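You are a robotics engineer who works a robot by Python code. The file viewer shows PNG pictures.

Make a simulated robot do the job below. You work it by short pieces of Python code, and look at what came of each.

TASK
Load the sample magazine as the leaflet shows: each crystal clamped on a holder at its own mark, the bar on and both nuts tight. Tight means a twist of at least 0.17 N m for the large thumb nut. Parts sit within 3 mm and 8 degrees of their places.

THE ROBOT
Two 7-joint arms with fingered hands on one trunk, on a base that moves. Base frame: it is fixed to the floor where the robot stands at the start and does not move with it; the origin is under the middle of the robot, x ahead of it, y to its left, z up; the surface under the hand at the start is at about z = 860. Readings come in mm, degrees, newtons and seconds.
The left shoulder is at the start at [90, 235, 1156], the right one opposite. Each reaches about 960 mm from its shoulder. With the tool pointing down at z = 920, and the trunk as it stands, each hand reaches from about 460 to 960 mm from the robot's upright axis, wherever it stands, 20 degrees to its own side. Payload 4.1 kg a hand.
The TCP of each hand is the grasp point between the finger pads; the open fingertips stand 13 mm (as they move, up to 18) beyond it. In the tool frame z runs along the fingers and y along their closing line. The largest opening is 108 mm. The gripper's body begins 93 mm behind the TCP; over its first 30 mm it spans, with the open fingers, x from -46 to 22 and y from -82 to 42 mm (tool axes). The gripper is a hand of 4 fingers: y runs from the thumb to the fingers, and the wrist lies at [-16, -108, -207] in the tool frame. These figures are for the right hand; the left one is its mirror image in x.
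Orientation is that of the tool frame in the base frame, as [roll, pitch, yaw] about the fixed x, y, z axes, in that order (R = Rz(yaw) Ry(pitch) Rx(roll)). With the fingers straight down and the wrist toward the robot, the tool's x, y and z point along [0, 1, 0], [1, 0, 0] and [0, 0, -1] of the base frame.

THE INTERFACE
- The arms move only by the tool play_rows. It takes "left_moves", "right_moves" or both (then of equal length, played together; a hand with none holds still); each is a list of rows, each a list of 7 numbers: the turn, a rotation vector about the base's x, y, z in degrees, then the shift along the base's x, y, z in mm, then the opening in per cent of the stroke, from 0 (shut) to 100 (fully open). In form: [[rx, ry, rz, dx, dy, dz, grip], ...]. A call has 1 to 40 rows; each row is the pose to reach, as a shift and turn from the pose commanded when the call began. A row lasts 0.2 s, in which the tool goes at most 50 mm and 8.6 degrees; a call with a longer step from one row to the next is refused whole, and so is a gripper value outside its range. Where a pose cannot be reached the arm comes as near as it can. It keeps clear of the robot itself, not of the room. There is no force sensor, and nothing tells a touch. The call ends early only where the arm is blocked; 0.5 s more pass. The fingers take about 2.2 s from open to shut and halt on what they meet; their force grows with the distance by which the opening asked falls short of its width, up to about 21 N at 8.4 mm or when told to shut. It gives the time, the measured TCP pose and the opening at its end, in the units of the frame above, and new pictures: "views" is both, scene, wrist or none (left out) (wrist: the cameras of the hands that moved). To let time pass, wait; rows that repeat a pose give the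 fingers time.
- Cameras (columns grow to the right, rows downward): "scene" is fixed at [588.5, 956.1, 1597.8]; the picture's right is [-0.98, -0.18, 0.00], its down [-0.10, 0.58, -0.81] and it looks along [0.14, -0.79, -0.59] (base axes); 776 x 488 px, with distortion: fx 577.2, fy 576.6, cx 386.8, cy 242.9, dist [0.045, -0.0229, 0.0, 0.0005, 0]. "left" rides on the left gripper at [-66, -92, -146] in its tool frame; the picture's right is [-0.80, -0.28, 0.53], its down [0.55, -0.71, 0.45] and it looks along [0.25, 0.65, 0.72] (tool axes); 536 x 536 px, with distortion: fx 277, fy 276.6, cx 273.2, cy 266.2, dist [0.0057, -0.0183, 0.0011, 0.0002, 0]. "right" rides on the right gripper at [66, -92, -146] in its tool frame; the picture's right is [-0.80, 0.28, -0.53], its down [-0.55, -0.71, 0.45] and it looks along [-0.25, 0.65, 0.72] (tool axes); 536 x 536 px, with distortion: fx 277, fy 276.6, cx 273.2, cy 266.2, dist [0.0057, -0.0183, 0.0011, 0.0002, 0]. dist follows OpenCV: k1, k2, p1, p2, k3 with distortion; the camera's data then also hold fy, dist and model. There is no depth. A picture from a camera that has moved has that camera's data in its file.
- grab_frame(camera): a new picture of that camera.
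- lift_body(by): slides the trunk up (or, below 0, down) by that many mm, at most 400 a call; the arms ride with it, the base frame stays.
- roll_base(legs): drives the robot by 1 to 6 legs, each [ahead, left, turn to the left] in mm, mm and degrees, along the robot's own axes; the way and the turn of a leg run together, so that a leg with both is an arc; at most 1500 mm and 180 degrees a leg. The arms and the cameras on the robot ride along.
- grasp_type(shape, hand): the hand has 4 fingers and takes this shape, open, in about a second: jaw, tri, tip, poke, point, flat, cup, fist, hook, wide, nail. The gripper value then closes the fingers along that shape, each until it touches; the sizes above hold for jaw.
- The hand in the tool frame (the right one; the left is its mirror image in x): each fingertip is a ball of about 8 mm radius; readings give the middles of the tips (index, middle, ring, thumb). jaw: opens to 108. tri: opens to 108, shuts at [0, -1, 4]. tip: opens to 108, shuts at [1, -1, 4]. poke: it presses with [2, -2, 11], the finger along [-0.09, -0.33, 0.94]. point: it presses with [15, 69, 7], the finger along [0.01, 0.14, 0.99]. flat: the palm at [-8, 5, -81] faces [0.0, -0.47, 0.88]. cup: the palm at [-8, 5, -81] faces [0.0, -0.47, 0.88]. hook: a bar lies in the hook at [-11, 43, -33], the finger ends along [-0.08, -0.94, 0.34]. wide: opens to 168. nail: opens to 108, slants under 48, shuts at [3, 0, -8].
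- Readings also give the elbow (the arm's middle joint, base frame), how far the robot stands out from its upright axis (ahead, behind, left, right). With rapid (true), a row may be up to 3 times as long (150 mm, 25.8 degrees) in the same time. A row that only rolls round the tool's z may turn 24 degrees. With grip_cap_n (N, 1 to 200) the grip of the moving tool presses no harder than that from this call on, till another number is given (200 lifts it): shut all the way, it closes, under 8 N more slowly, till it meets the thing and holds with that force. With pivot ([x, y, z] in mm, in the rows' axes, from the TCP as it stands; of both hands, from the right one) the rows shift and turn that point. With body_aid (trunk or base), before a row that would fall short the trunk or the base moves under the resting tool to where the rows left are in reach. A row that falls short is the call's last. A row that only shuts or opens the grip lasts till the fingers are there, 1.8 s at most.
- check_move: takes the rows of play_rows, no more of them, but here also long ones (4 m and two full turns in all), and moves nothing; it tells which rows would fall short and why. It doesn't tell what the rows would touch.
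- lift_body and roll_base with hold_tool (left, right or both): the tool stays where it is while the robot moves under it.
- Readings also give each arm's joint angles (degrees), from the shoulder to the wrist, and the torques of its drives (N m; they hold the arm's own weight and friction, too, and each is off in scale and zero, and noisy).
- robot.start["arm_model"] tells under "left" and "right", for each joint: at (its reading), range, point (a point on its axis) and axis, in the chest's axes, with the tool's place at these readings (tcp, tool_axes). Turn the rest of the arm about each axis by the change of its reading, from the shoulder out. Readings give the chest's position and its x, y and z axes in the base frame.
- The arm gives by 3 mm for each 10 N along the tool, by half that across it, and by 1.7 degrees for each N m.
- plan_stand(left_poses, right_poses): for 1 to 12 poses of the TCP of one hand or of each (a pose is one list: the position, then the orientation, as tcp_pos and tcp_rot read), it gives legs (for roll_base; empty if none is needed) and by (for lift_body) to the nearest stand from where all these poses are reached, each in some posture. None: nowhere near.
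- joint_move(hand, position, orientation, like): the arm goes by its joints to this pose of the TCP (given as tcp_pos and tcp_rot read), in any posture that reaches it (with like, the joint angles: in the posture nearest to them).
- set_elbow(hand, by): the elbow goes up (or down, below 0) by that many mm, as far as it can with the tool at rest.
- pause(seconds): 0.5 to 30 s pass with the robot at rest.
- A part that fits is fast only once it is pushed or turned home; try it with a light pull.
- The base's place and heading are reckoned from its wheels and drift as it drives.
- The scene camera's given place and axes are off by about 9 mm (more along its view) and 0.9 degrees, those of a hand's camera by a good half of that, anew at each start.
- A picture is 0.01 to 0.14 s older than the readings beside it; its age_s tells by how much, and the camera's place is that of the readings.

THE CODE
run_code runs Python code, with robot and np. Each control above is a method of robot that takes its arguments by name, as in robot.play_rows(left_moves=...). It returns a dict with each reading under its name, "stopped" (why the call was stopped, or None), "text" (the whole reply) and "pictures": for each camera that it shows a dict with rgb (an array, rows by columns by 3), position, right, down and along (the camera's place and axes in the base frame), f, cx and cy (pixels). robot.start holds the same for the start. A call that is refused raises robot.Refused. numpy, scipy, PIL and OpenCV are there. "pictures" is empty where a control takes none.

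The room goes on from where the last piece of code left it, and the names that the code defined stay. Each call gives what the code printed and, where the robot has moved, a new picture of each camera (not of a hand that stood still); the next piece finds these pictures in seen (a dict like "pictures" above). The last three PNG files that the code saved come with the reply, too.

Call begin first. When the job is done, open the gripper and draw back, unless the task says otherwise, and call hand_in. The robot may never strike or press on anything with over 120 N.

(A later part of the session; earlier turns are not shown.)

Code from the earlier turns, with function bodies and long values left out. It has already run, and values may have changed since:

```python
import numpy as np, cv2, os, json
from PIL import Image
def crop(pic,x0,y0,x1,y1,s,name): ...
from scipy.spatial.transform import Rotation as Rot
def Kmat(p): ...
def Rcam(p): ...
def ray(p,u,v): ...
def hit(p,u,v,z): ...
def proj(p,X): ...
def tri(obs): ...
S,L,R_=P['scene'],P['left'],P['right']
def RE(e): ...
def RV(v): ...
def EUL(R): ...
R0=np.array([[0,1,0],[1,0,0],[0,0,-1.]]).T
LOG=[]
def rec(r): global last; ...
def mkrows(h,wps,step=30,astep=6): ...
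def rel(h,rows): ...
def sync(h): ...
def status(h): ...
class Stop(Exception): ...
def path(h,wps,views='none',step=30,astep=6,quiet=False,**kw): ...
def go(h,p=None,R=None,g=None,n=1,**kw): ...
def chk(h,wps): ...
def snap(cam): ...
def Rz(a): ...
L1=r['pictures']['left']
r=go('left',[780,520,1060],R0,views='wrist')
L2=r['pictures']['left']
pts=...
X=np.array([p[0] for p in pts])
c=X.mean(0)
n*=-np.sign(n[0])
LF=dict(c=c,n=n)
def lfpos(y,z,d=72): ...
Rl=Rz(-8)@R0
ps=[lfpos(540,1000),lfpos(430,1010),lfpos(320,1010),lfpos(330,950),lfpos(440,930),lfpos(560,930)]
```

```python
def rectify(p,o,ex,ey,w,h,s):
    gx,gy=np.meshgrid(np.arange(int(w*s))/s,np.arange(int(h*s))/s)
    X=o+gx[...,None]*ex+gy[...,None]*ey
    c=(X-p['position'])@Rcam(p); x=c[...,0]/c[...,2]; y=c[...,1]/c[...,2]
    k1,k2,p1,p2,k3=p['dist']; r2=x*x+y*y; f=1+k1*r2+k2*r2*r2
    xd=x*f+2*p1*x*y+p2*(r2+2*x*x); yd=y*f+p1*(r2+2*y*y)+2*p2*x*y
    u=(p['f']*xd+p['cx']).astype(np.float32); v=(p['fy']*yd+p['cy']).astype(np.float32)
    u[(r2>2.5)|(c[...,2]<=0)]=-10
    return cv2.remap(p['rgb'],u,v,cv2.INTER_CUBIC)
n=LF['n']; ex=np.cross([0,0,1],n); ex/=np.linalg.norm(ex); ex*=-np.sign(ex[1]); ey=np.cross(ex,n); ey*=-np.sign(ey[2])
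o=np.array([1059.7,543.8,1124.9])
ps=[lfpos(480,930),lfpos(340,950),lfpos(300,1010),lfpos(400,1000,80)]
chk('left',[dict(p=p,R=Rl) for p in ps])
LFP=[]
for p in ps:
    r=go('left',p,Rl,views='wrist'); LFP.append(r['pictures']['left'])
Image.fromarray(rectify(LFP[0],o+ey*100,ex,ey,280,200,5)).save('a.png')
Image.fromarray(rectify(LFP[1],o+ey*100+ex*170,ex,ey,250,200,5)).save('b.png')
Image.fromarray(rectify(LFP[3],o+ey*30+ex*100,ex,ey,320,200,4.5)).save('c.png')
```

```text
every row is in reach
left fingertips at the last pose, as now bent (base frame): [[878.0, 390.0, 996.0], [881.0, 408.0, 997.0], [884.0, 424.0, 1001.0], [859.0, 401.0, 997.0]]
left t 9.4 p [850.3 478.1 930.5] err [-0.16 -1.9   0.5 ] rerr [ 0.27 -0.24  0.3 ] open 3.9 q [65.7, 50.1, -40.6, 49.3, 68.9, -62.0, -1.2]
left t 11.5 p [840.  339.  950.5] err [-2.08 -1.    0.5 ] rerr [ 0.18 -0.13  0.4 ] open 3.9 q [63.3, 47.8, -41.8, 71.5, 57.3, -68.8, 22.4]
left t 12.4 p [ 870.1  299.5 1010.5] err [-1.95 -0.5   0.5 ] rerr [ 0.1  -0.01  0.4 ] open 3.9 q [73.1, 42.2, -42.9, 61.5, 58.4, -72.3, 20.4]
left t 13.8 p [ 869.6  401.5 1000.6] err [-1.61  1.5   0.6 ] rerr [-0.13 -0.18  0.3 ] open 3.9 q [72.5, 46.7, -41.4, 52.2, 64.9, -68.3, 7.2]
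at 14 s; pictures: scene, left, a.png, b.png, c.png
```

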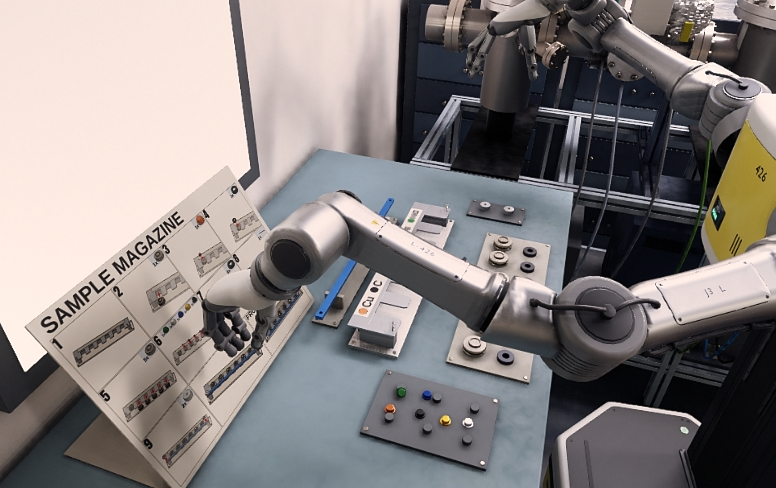

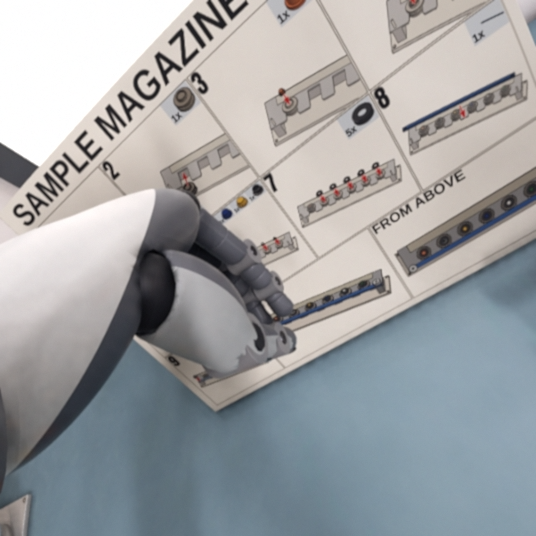

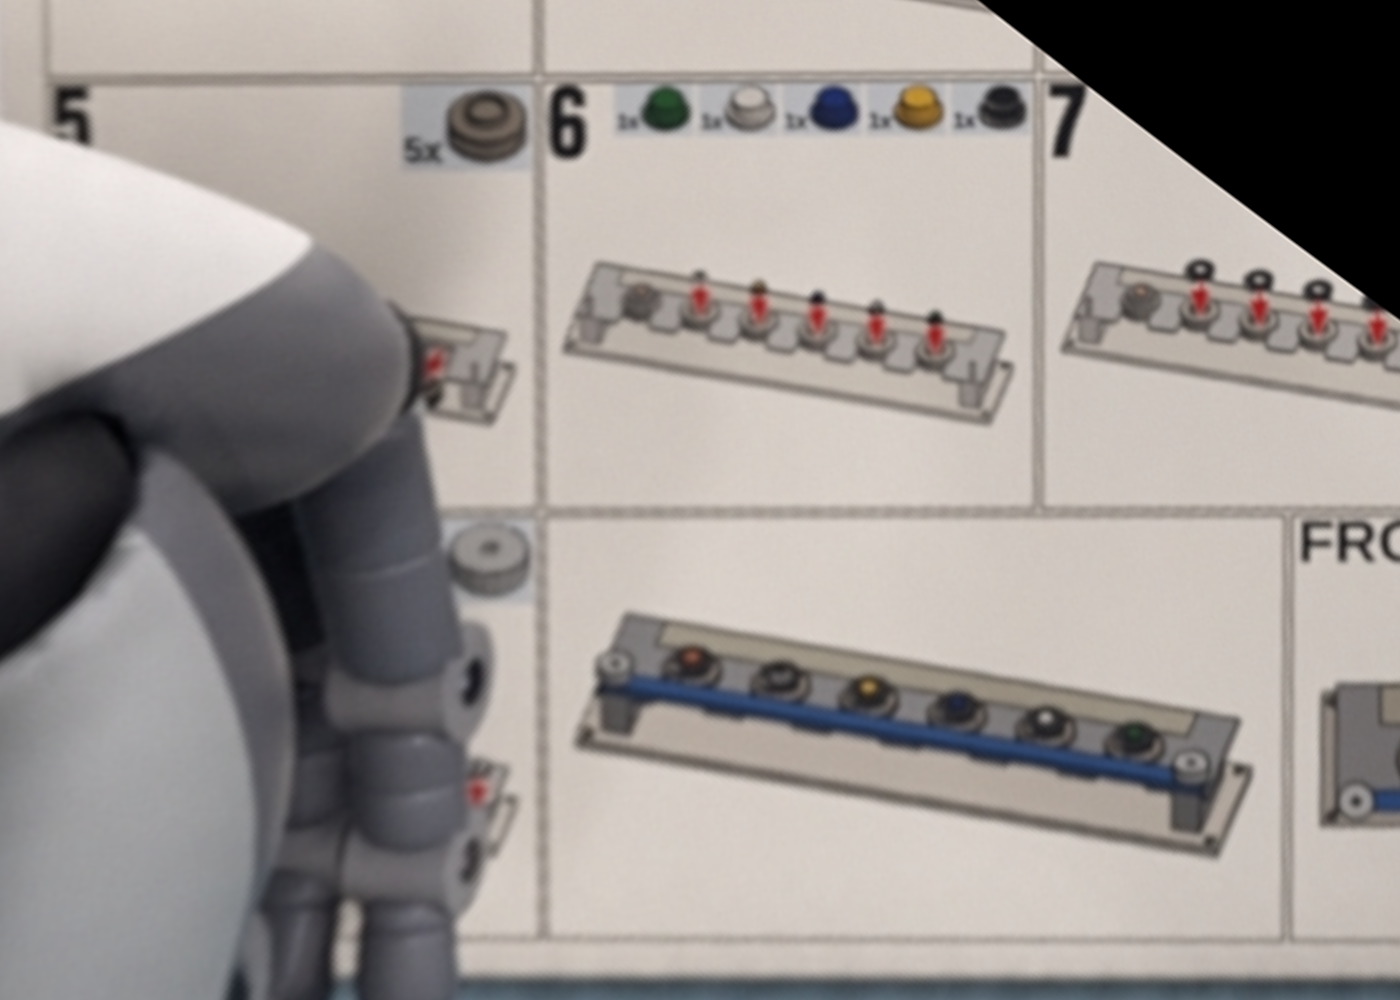

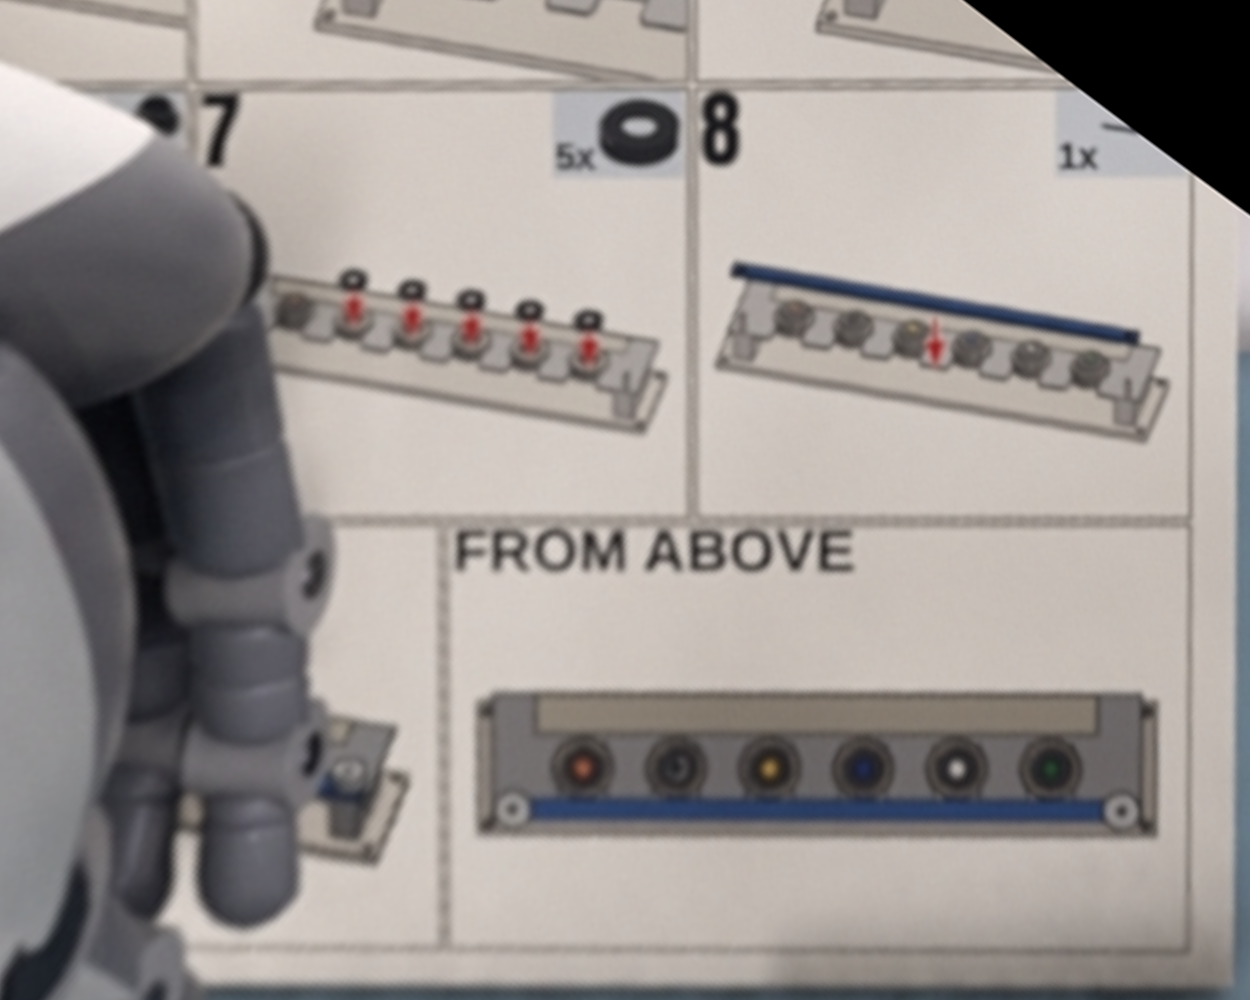

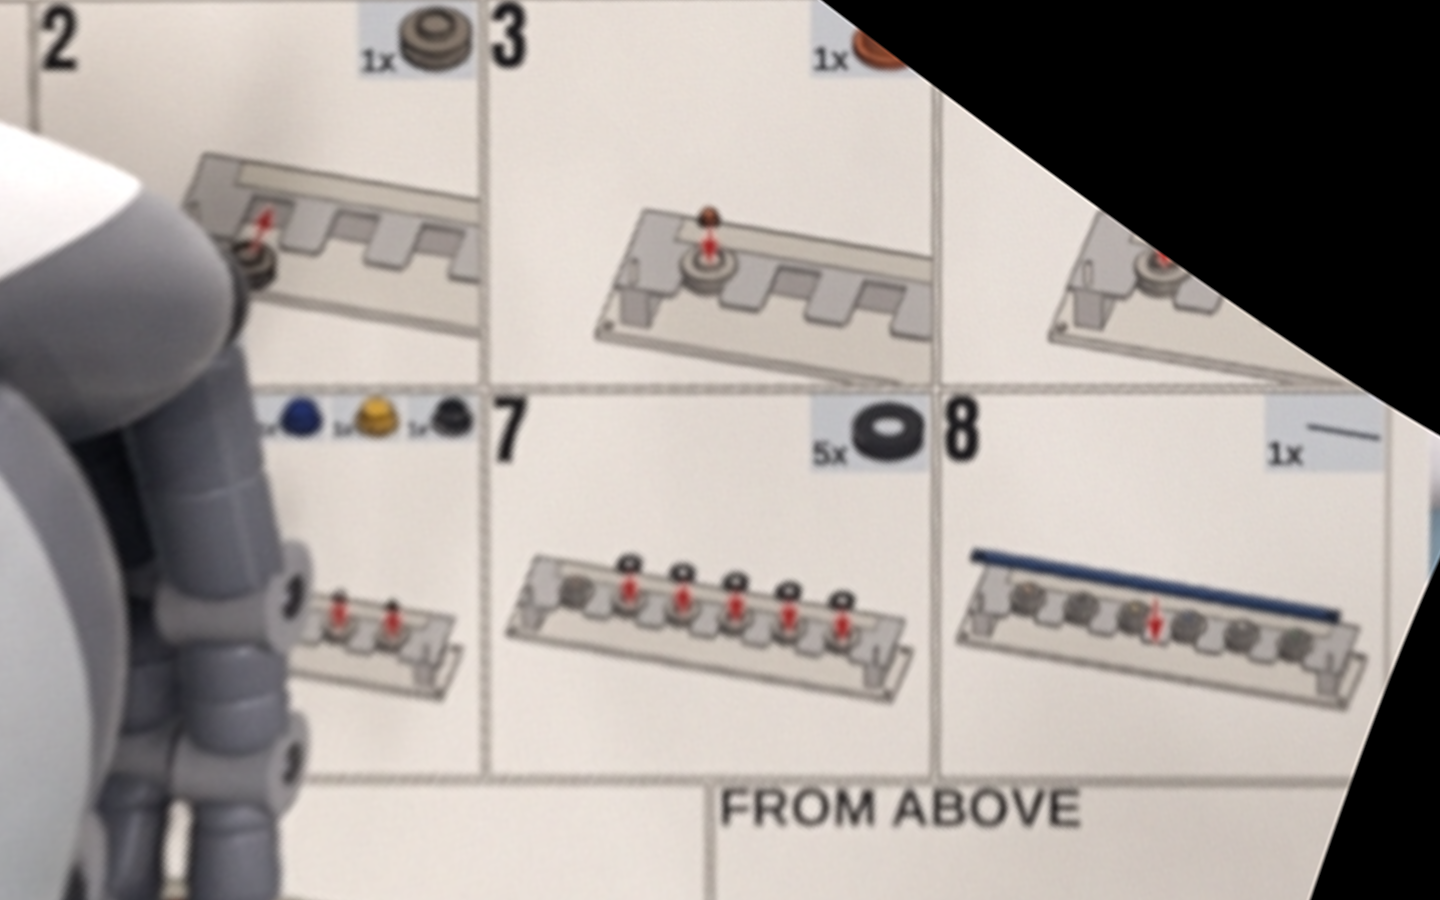

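```python
go('left',[760,400,1020],R0)
SURV=[]
poses=[([600,400,960],R0),([560,440,960],Rz(-25)@R0),([620,330,960],Rz(20)@R0),([560,250,960],R0),([700,250,980],R0)]
chk('left',[dict(p=p,R=R) for p,R in poses])
for p,R in poses:
    r=go('left',p,R,views='wrist'); SURV.append(r['pictures']['left'])
crop(SURV[0],0,0,536,536,2,'a.png');crop(SURV[1],0,0,536,536,2,'b.png');crop(SURV[3],0,0,536,536,2,'c.png')
```

```text
left t 15.1 p [ 757.4  399.7 1019.7] err [-2.6 -0.3 -0.3] rerr [ 0.3 -0.3 -0.2] open 3.9 q [57.8, 62.3, -36.2, 91.7, 59.9, -77.8, 34.5]
every row is in reach
left fingertips at the last pose, as now bent (base frame): [[708.0, 241.0, 977.0], [708.0, 259.0, 977.0], [709.0, 276.0, 981.0], [686.0, 249.0, 977.0]]
left t 17.0 p [598.3 399.5 959.6] err [-1.7 -0.5 -0.4] rerr [ 0.1 -0.2  0.3] open 3.9 q [30.7, 78.8, -25.5, 125.0, 57.4, -73.3, 51.3]
left t 19.1 p [557.2 439.3 960. ] err [-2.8 -0.7  0. ] rerr [ 0.01 -0.22  0.1 ] open 3.9 q [18.8, 93.0, -16.4, 121.8, 84.9, -52.9, 14.6]
left t 21.8 p [617.9 329.8 961.9] err [-2.1 -0.2  1.9] rerr [ 0.26 -0.12 -0.  ] open 3.9 q [45.6, 66.2, -37.5, 126.5, 46.5, -96.5, 77.2]
left t 23.1 p [558.1 249.1 960.5] err [-1.9 -0.9  0.5] rerr [ 0.4 -0.2  0.2] open 3.9 q [44.8, 65.3, -37.7, 139.4, 49.2, -94.0, 71.2]
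left t 24.6 p [699.8 249.8 981.4] err [-0.2 -0.2  1.4] rerr [0.2 0.  0.2] open 3.9 q [57.4, 56.2, -42.4, 111.8, 50.7, -87.4, 57.5]
at 25 s; pictures: scene, left, a.png, b.png, c.png
```

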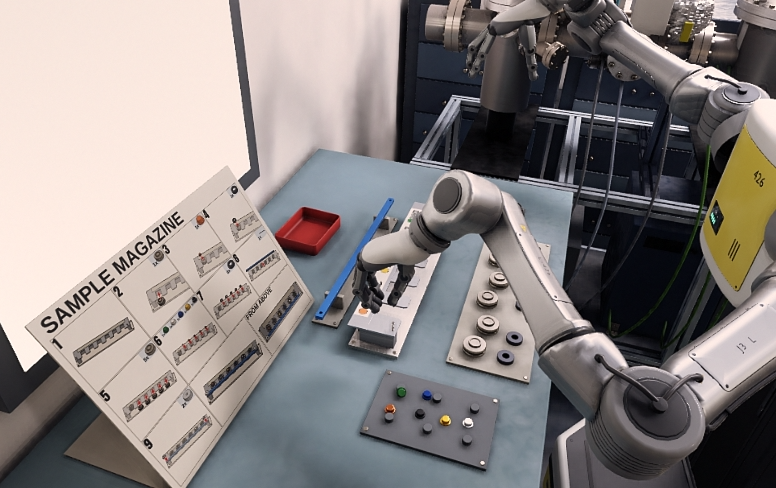

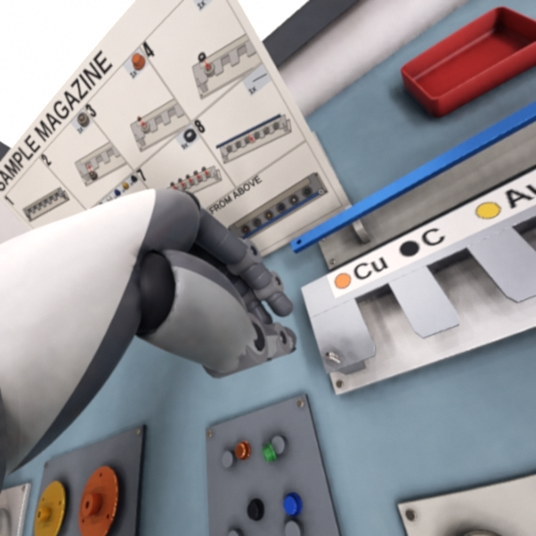

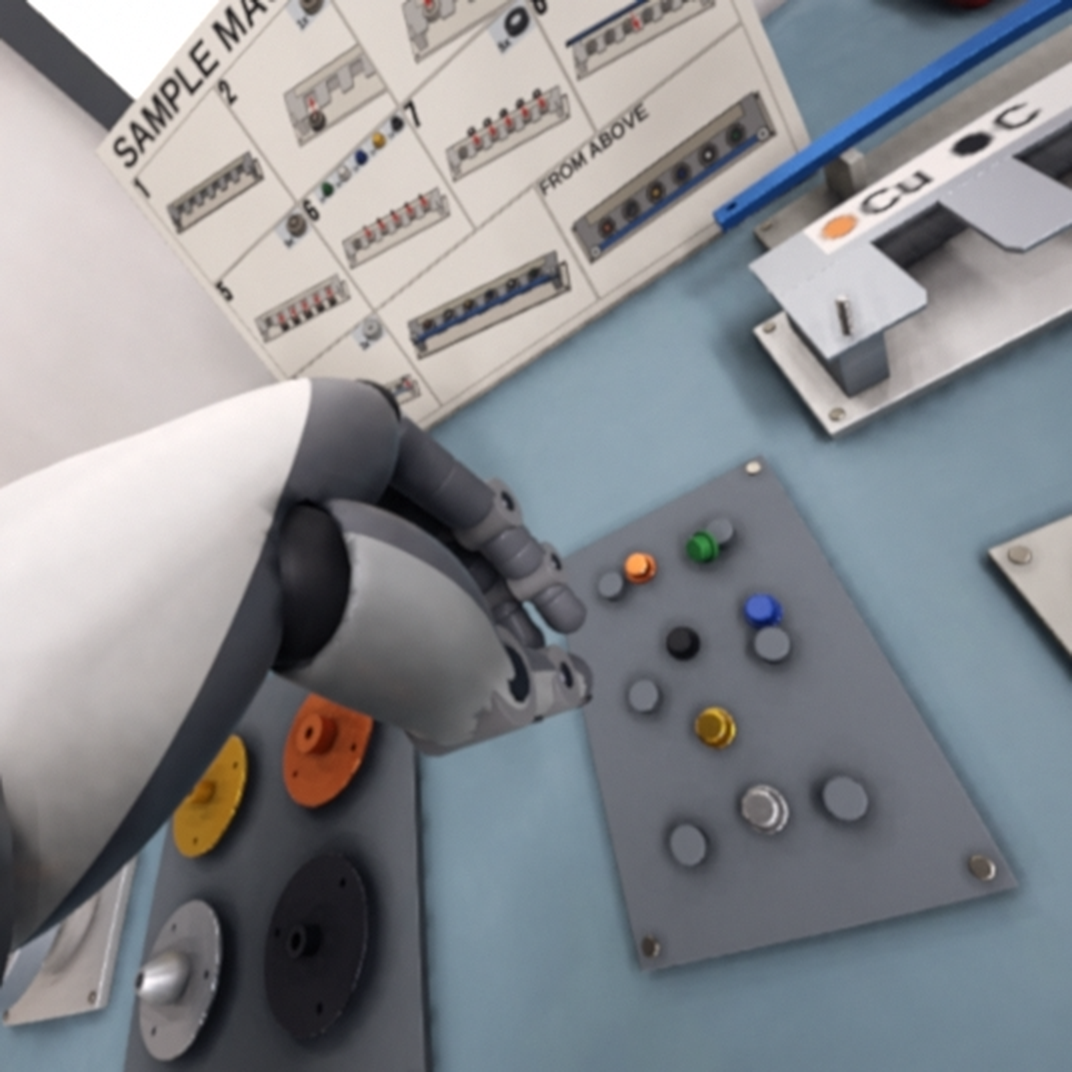

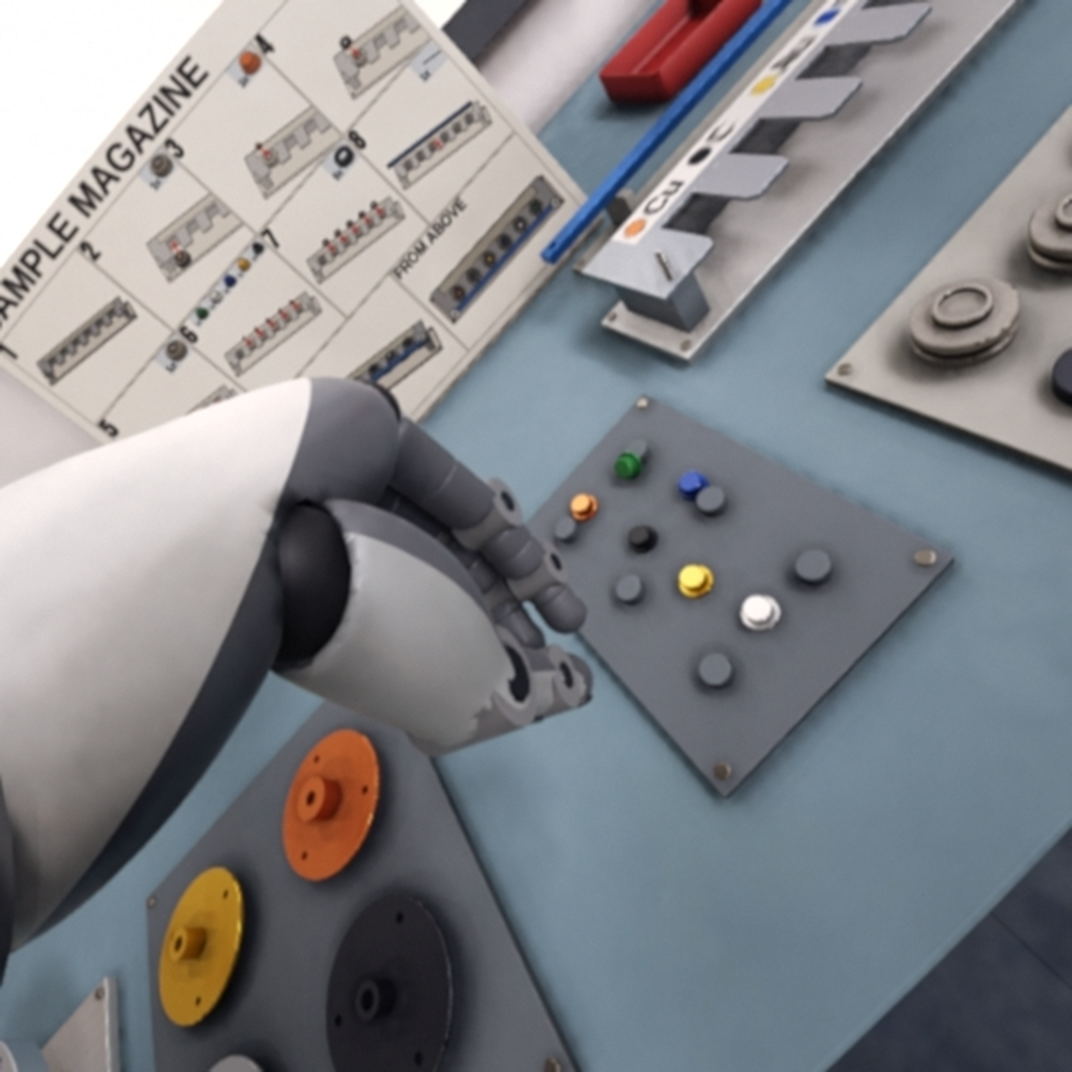

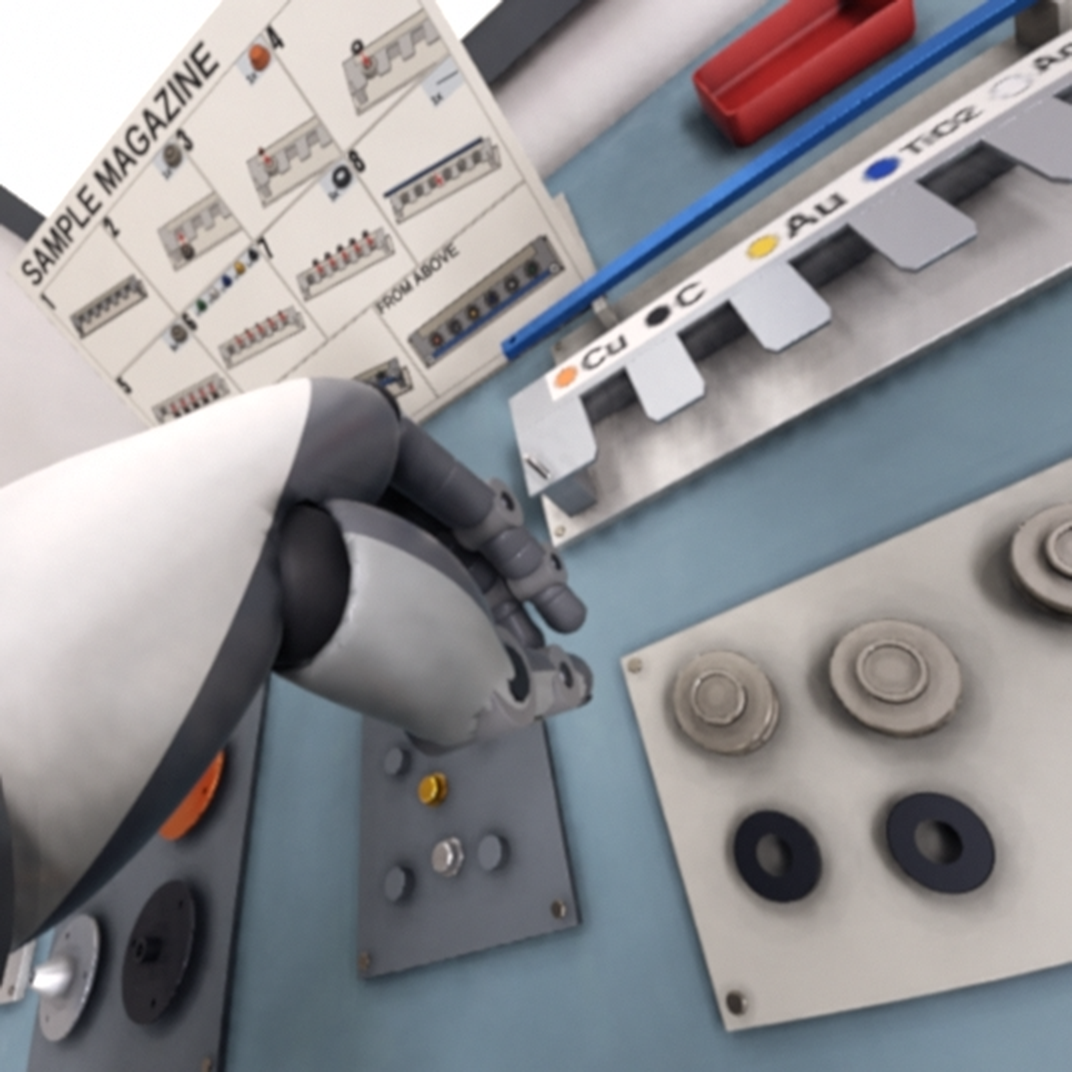

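```python
def Ry(a): return RV([0,a,0])
def Rx(a): return RV([a,0,0])
poses=[([740,150,990],R0),([740,60,990],Rz(-20)@R0),([640,100,980],Rz(-20)@R0),([600,150,980],Rz(-20)@Ry(-25)@R0),([620,250,980],Rz(-15)@Ry(-35)@R0),([620,380,970],Rz(-15)@Ry(-35)@R0),([650,380,970],Rz(-15)@Rx(-20)@R0),([650,380,970],Rz(-15)@Rx(20)@R0),([700,330,990],Ry(15)@R0)]
chk('left',[dict(p=p,R=R) for p,R in poses])
for p,R in poses:
    r=go('left',p,R,views='wrist'); SURV.append(r['pictures']['left'])
def sheet(pics,name,cols=3,s=1):
    ims=[(p['rgb'] if isinstance(p,dict) else p) for p in pics]
    if s!=1: ims=[cv2.resize(i,None,fx=s,fy=s,interpolation=cv2.INTER_CUBIC) for i in ims]
    while len(ims)%cols: ims.append(np.zeros_like(ims[0]))
    Image.fromarray(np.vstack([np.hstack(ims[i:i+cols]) for i in range(0,len(ims),cols)])).save(name)
sheet(SURV[5:],'a.png')
```

```text
every row is in reach
left fingertips at the last pose, as now bent (base frame): [[707.0, 321.0, 984.0], [707.0, 339.0, 984.0], [709.0, 356.0, 988.0], [686.0, 329.0, 990.0]]
left t 26.0 p [739.4 148.7 989.8] err [-0.6 -1.3 -0.2] rerr [0.3 0.  0.2] open 3.9 q [66.4, 42.7, -47.9, 101.6, 46.5, -90.9, 60.7]
left t 27.4 p [737.3  59.6 991.1] err [-2.7 -0.4  1.1] rerr [ 0.38 -0.14  0.1 ] open 3.9 q [69.7, 36.4, -49.9, 97.6, 51.6, -82.6, 46.5]
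left t 28.7 p [638.6  98.6 980.6] err [-1.4 -1.4  0.6] rerr [-0.23 -0.34  0.1 ] open 3.9 q [61.3, 46.0, -47.0, 121.0, 51.1, -88.5, 55.9]
left t 30.2 p [598.4 149.4 980.6] err [-1.6 -0.6  0.6] rerr [0.03 0.09 0.1 ] open 3.9 q [39.8, 55.2, -42.5, 138.7, 20.6, -73.2, 59.8]
left t 32.1 p [617.7 249.2 981.6] err [-2.3 -0.8  1.6] rerr [-0.29  0.08 -0.1 ] open 3.9 q [23.1, 63.5, -30.6, 135.3, 11.3, -54.7, 60.6]
left t 33.7 p [618.  378.1 972.7] err [-2.  -1.9  2.7] rerr [-0.26  0.17 -0.2 ] open 3.9 q [5.6, 77.3, -16.3, 125.8, 19.5, -29.7, 58.5]
left t 35.7 p [648.3 378.8 970.4] err [-1.7 -1.2  0.4] rerr [-0.  -0.   0.1] open 3.9 q [48.8, 83.2, -42.3, 105.8, 96.3, -52.0, 24.1]
left t 37.6 p [648.3 379.2 970.5] err [-1.7 -0.8  0.5] rerr [ 0.12 -0.32  0.3 ] open 3.9 q [55.7, 79.0, -54.8, 122.0, 49.3, -71.4, 41.0]
left t 39.2 p [699.1 329.5 989.6] err [-0.9 -0.5 -0.4] rerr [0.2 0.2 0.1] open 3.9 q [68.0, 64.8, -52.4, 98.1, 74.0, -84.9, 46.1]
at 39 s; pictures: scene, left, a.png
```

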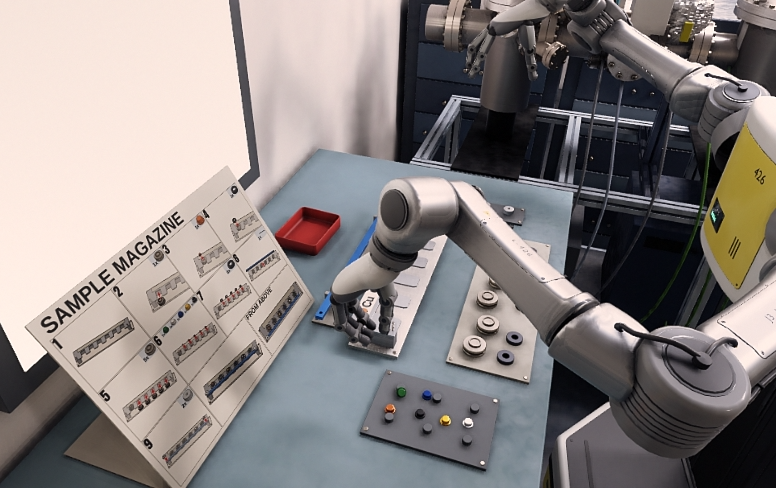

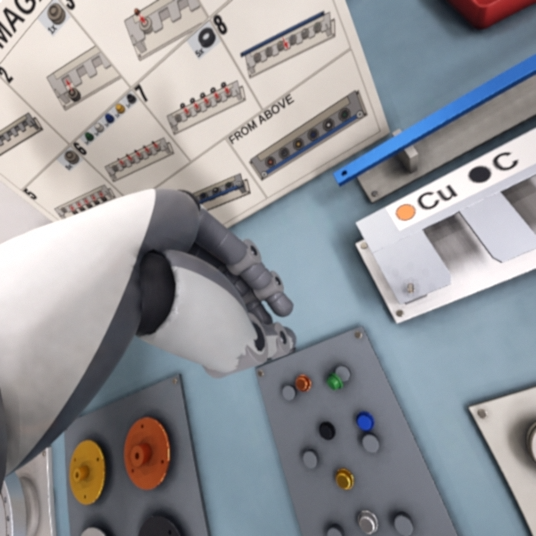

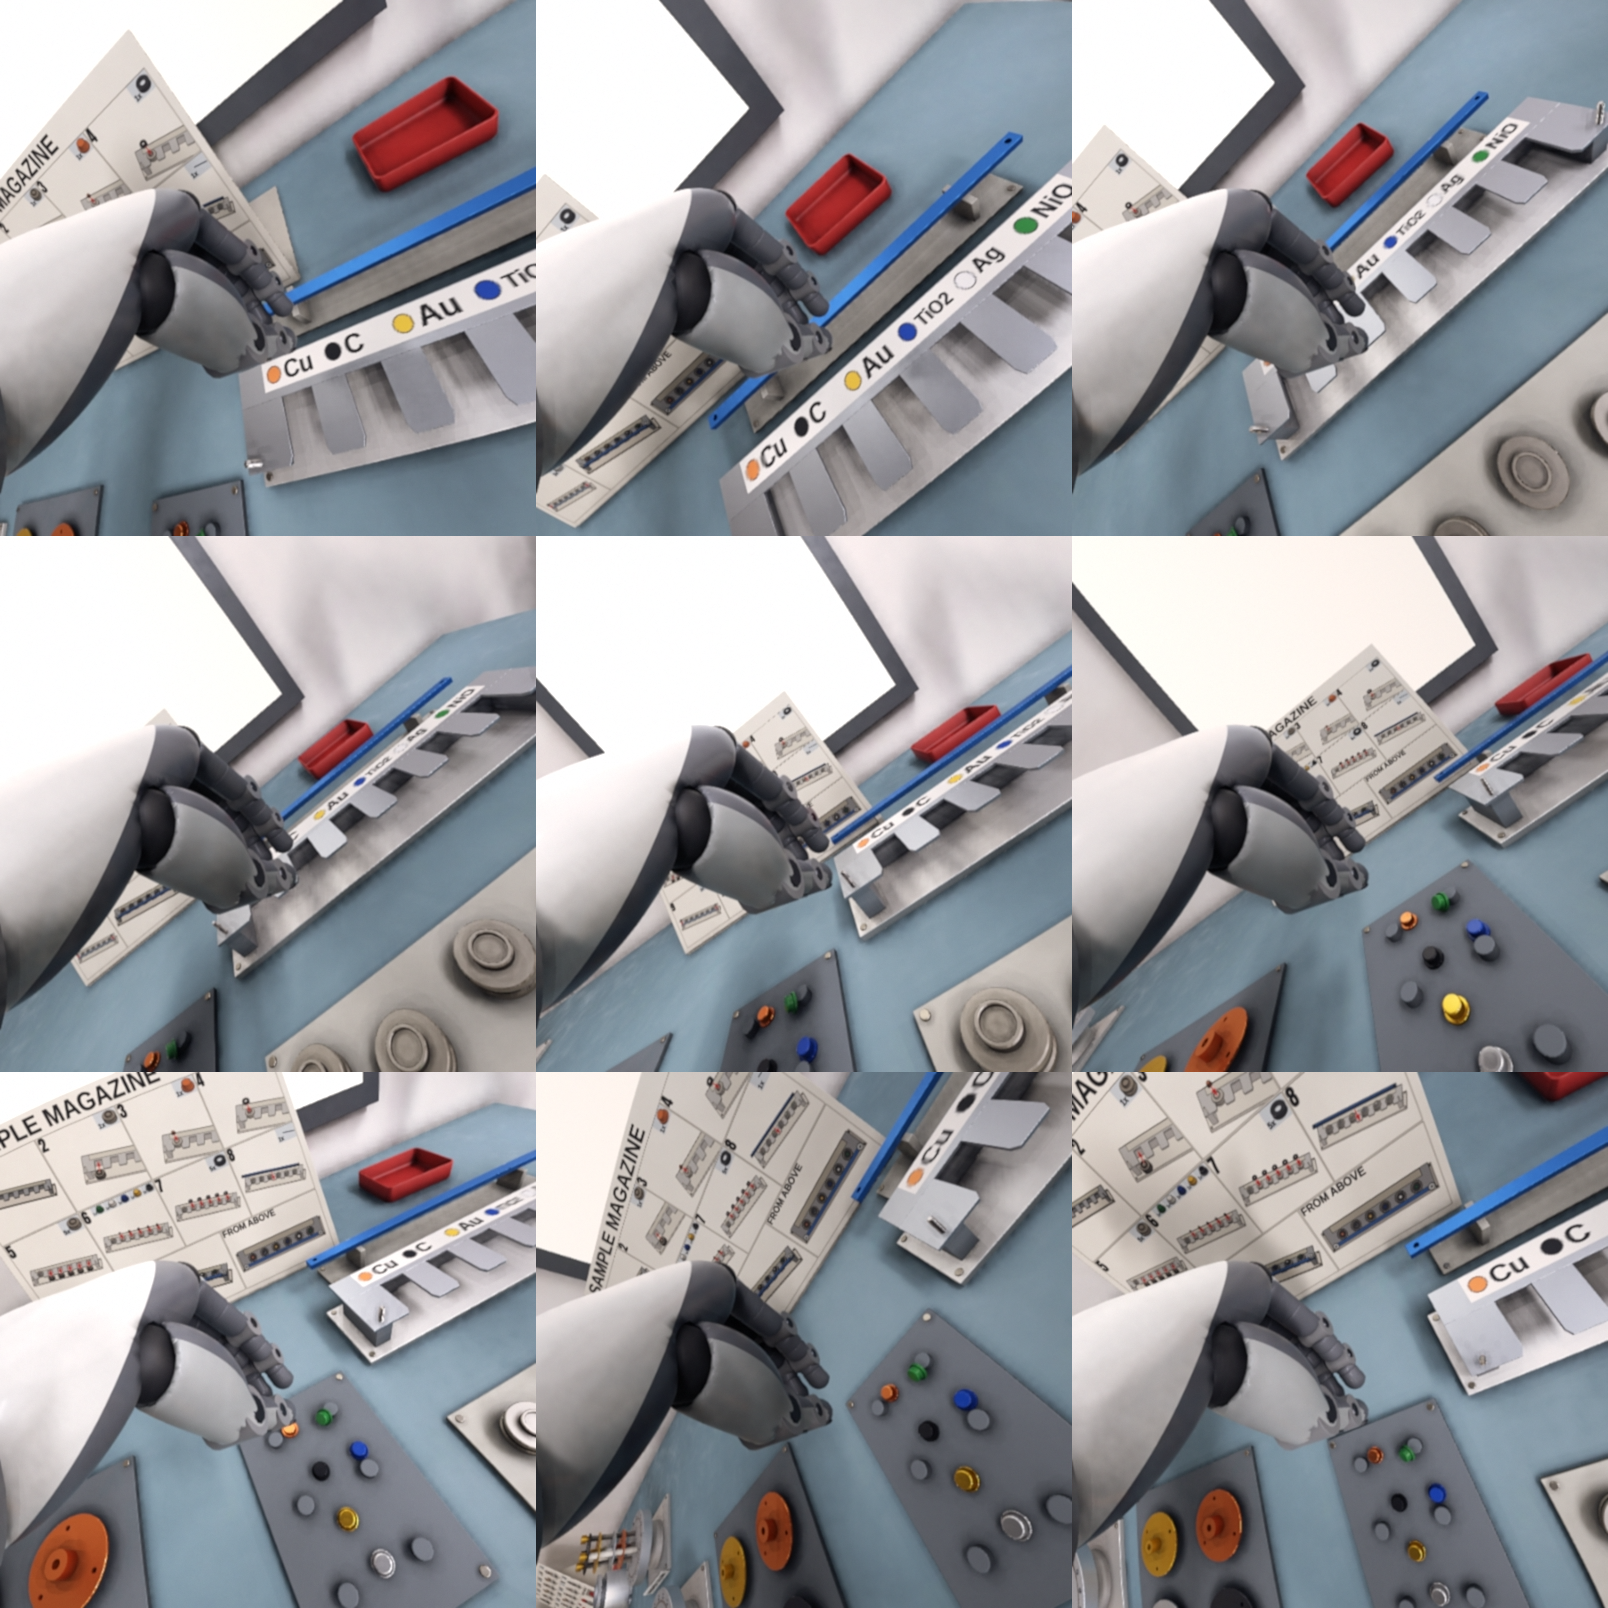

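```python
def projv(p,X):
    c=(X-p['position'])@Rcam(p); x=c[...,0]/c[...,2]; y=c[...,1]/c[...,2]
    k1,k2,p1,p2,k3=p['dist']; r2=x*x+y*y; f=1+k1*r2+k2*r2*r2
    xd=x*f+2*p1*x*y+p2*(r2+2*x*x); yd=y*f+p1*(r2+2*y*y)+2*p2*x*y
    u=p['f']*xd+p['cx']; v=p['fy']*yd+p['cy']
    u=np.where((r2>2.5)|(c[...,2]<=0),-100,u)
    return np.stack([u,v],-1)
# nominal mount from the readings
for h in ('left','right'):
    for p in [q for q in LOG if q['cam']==h][:4]:
        print(h,p['tR'].T@(p['position']-p['tp']), Rot.from_matrix(p['tR'].T@Rcam(p)).as_rotvec(degrees=True))
CAL={'left':np.zeros(6),'right':np.zeros(6),'scene':np.zeros(6)}
def fix(p,c=None):
    c=CAL[p['cam']] if c is None else c
    q=dict(p); raw=p.get('raw',None) or (np.array(p['position']),Rcam(p)); q['raw']=raw
    U,_,Vt=np.linalg.svd(raw[1]); Rr=U@Vt
    Rc=Rr@RV(c[3:]); q['position']=raw[0]+Rr@c[:3]; q['right'],q['down'],q['along']=Rc.T
    return q
hm=np.zeros((536,536),np.uint8)
cv2.fillPoly(hm,[np.array([(0,238),(150,183),(195,185),(270,245),(300,305),(303,355),(320,445),(295,455),(200,410),(135,350),(0,485)])],1)
HM={'left':hm,'right':cv2.dilate(hm[:,::-1],np.ones((1,23),np.uint8))}
def patch(p,X,ex,ey,half,s):
    g=np.arange(-int(half*s),int(half*s)+1)/s; gx,gy=np.meshgrid(g,g)
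    uv=projv(p,X+gx[...,None]*ex+gy[...,None]*ey).astype(np.float32)
    H,W=p['rgb'].shape[:2]
    ok=(uv[...,0]>1)&(uv[...,0]<W-2)&(uv[...,1]>1)&(uv[...,1]<H-2)
    if p['cam'] in HM: ok&=cv2.remap(HM[p['cam']],uv[...,0],uv[...,1],cv2.INTER_NEAREST)==0
    return cv2.remap(p['rgb'],uv[...,0],uv[...,1],cv2.INTER_CUBIC),ok
def subpk(m):
    j,i=np.unravel_index(m.argmax(),m.shape)
    if min(i,j)==0 or j==m.shape[0]-1 or i==m.shape[1]-1: return None
    dx=(m[j,i-1]-m[j,i+1])/(2*(m[j,i-1]-2*m[j,i]+m[j,i+1])); dy=(m[j-1,i]-m[j+1,i])/(2*(m[j-1,i]-2*m[j,i]+m[j+1,i]))
    return i+dx-(m.shape[1]-1)/2,j+dy-(m.shape[0]-1)/2,m[j,i]
def observe(lm,pics,search=6,s=2,thr=0.8):
    X,ex,ey,half=lm['X'],lm['ex'],lm['ey'],lm['half']
    nrm=np.cross(ex,ey)
    cand=[]
    for p in pics:
        q=fix(p); im,ok=patch(q,X,ex,ey,half+search,s); k=int(search*s)
        if ok[k:-k,k:-k].all():
            d=q['position']-X; dist=np.linalg.norm(d); cs=abs(d@nrm)/dist
            if cs>0.4: cand.append((dist/cs/q['f'],p,q,im))
    if len(cand)<2: return []
    cand.sort(key=lambda c:c[0]); k=int(search*s)
    ref=cv2.GaussianBlur(cand[0][3],(0,0),1.2)[k:-k,k:-k]; out=[]
    for sc,p,q,im in cand:
        m=cv2.matchTemplate(cv2.GaussianBlur(im,(0,0),1.0),ref,cv2.TM_CCOEFF_NORMED); pk=subpk(m)
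        if pk and pk[2]>thr: out.append((p,projv(q,X+(pk[0]*ex+pk[1]*ey)/s)))
    return out
LMS=[]
for a,b in [(15,37),(113,37),(215,37),(315,37),(18,122),(113,122),(215,122),(315,122),(100,210),(200,42),(300,42),(130,120),(170,120),(190,120),(298,125),(275,210),(320,210),(287,253),(325,253),(362,253),(395,258),(140,232),(175,238),(210,243),(240,252),(150,160),(185,165),(240,160),(285,167),(330,163),(390,173),(60,15),(120,15),(180,15),(255,85),(355,85),(155,88),(60,85),(60,165),(60,250)]:
    LMS.append(dict(X=o+a*ex+b*ey,ex=ex,ey=ey,half=11,name='leaf'))
EX,EY=np.array([0,-1.,0]),np.array([-1.,0,0])
top=rectify(SURV[6],np.array([860,260,906.]),EX,EY,500,260,3); Image.fromarray(top).save('a.png')
top=rectify(SURV[0],np.array([800,480,866.]),EX,EY,300,330,4); Image.fromarray(top).save('b.png')
```

```text
left [ -65.96  -92.54 -146.54] [ -34.24  -48.31 -141.45]
left [ -65.66  -91.14 -145.44] [ -34.27  -48.18 -141.42]
left [ -66.78  -91.72 -146.52] [ -34.47  -48.13 -141.46]
left [ -65.92  -92.69 -147.27] [ -34.24  -48.16 -141.4 ]
right [  64.84  -90.6  -146.41] [-34.18  48.08 141.4 ]
at 39 s; pictures: a.png, b.png
```

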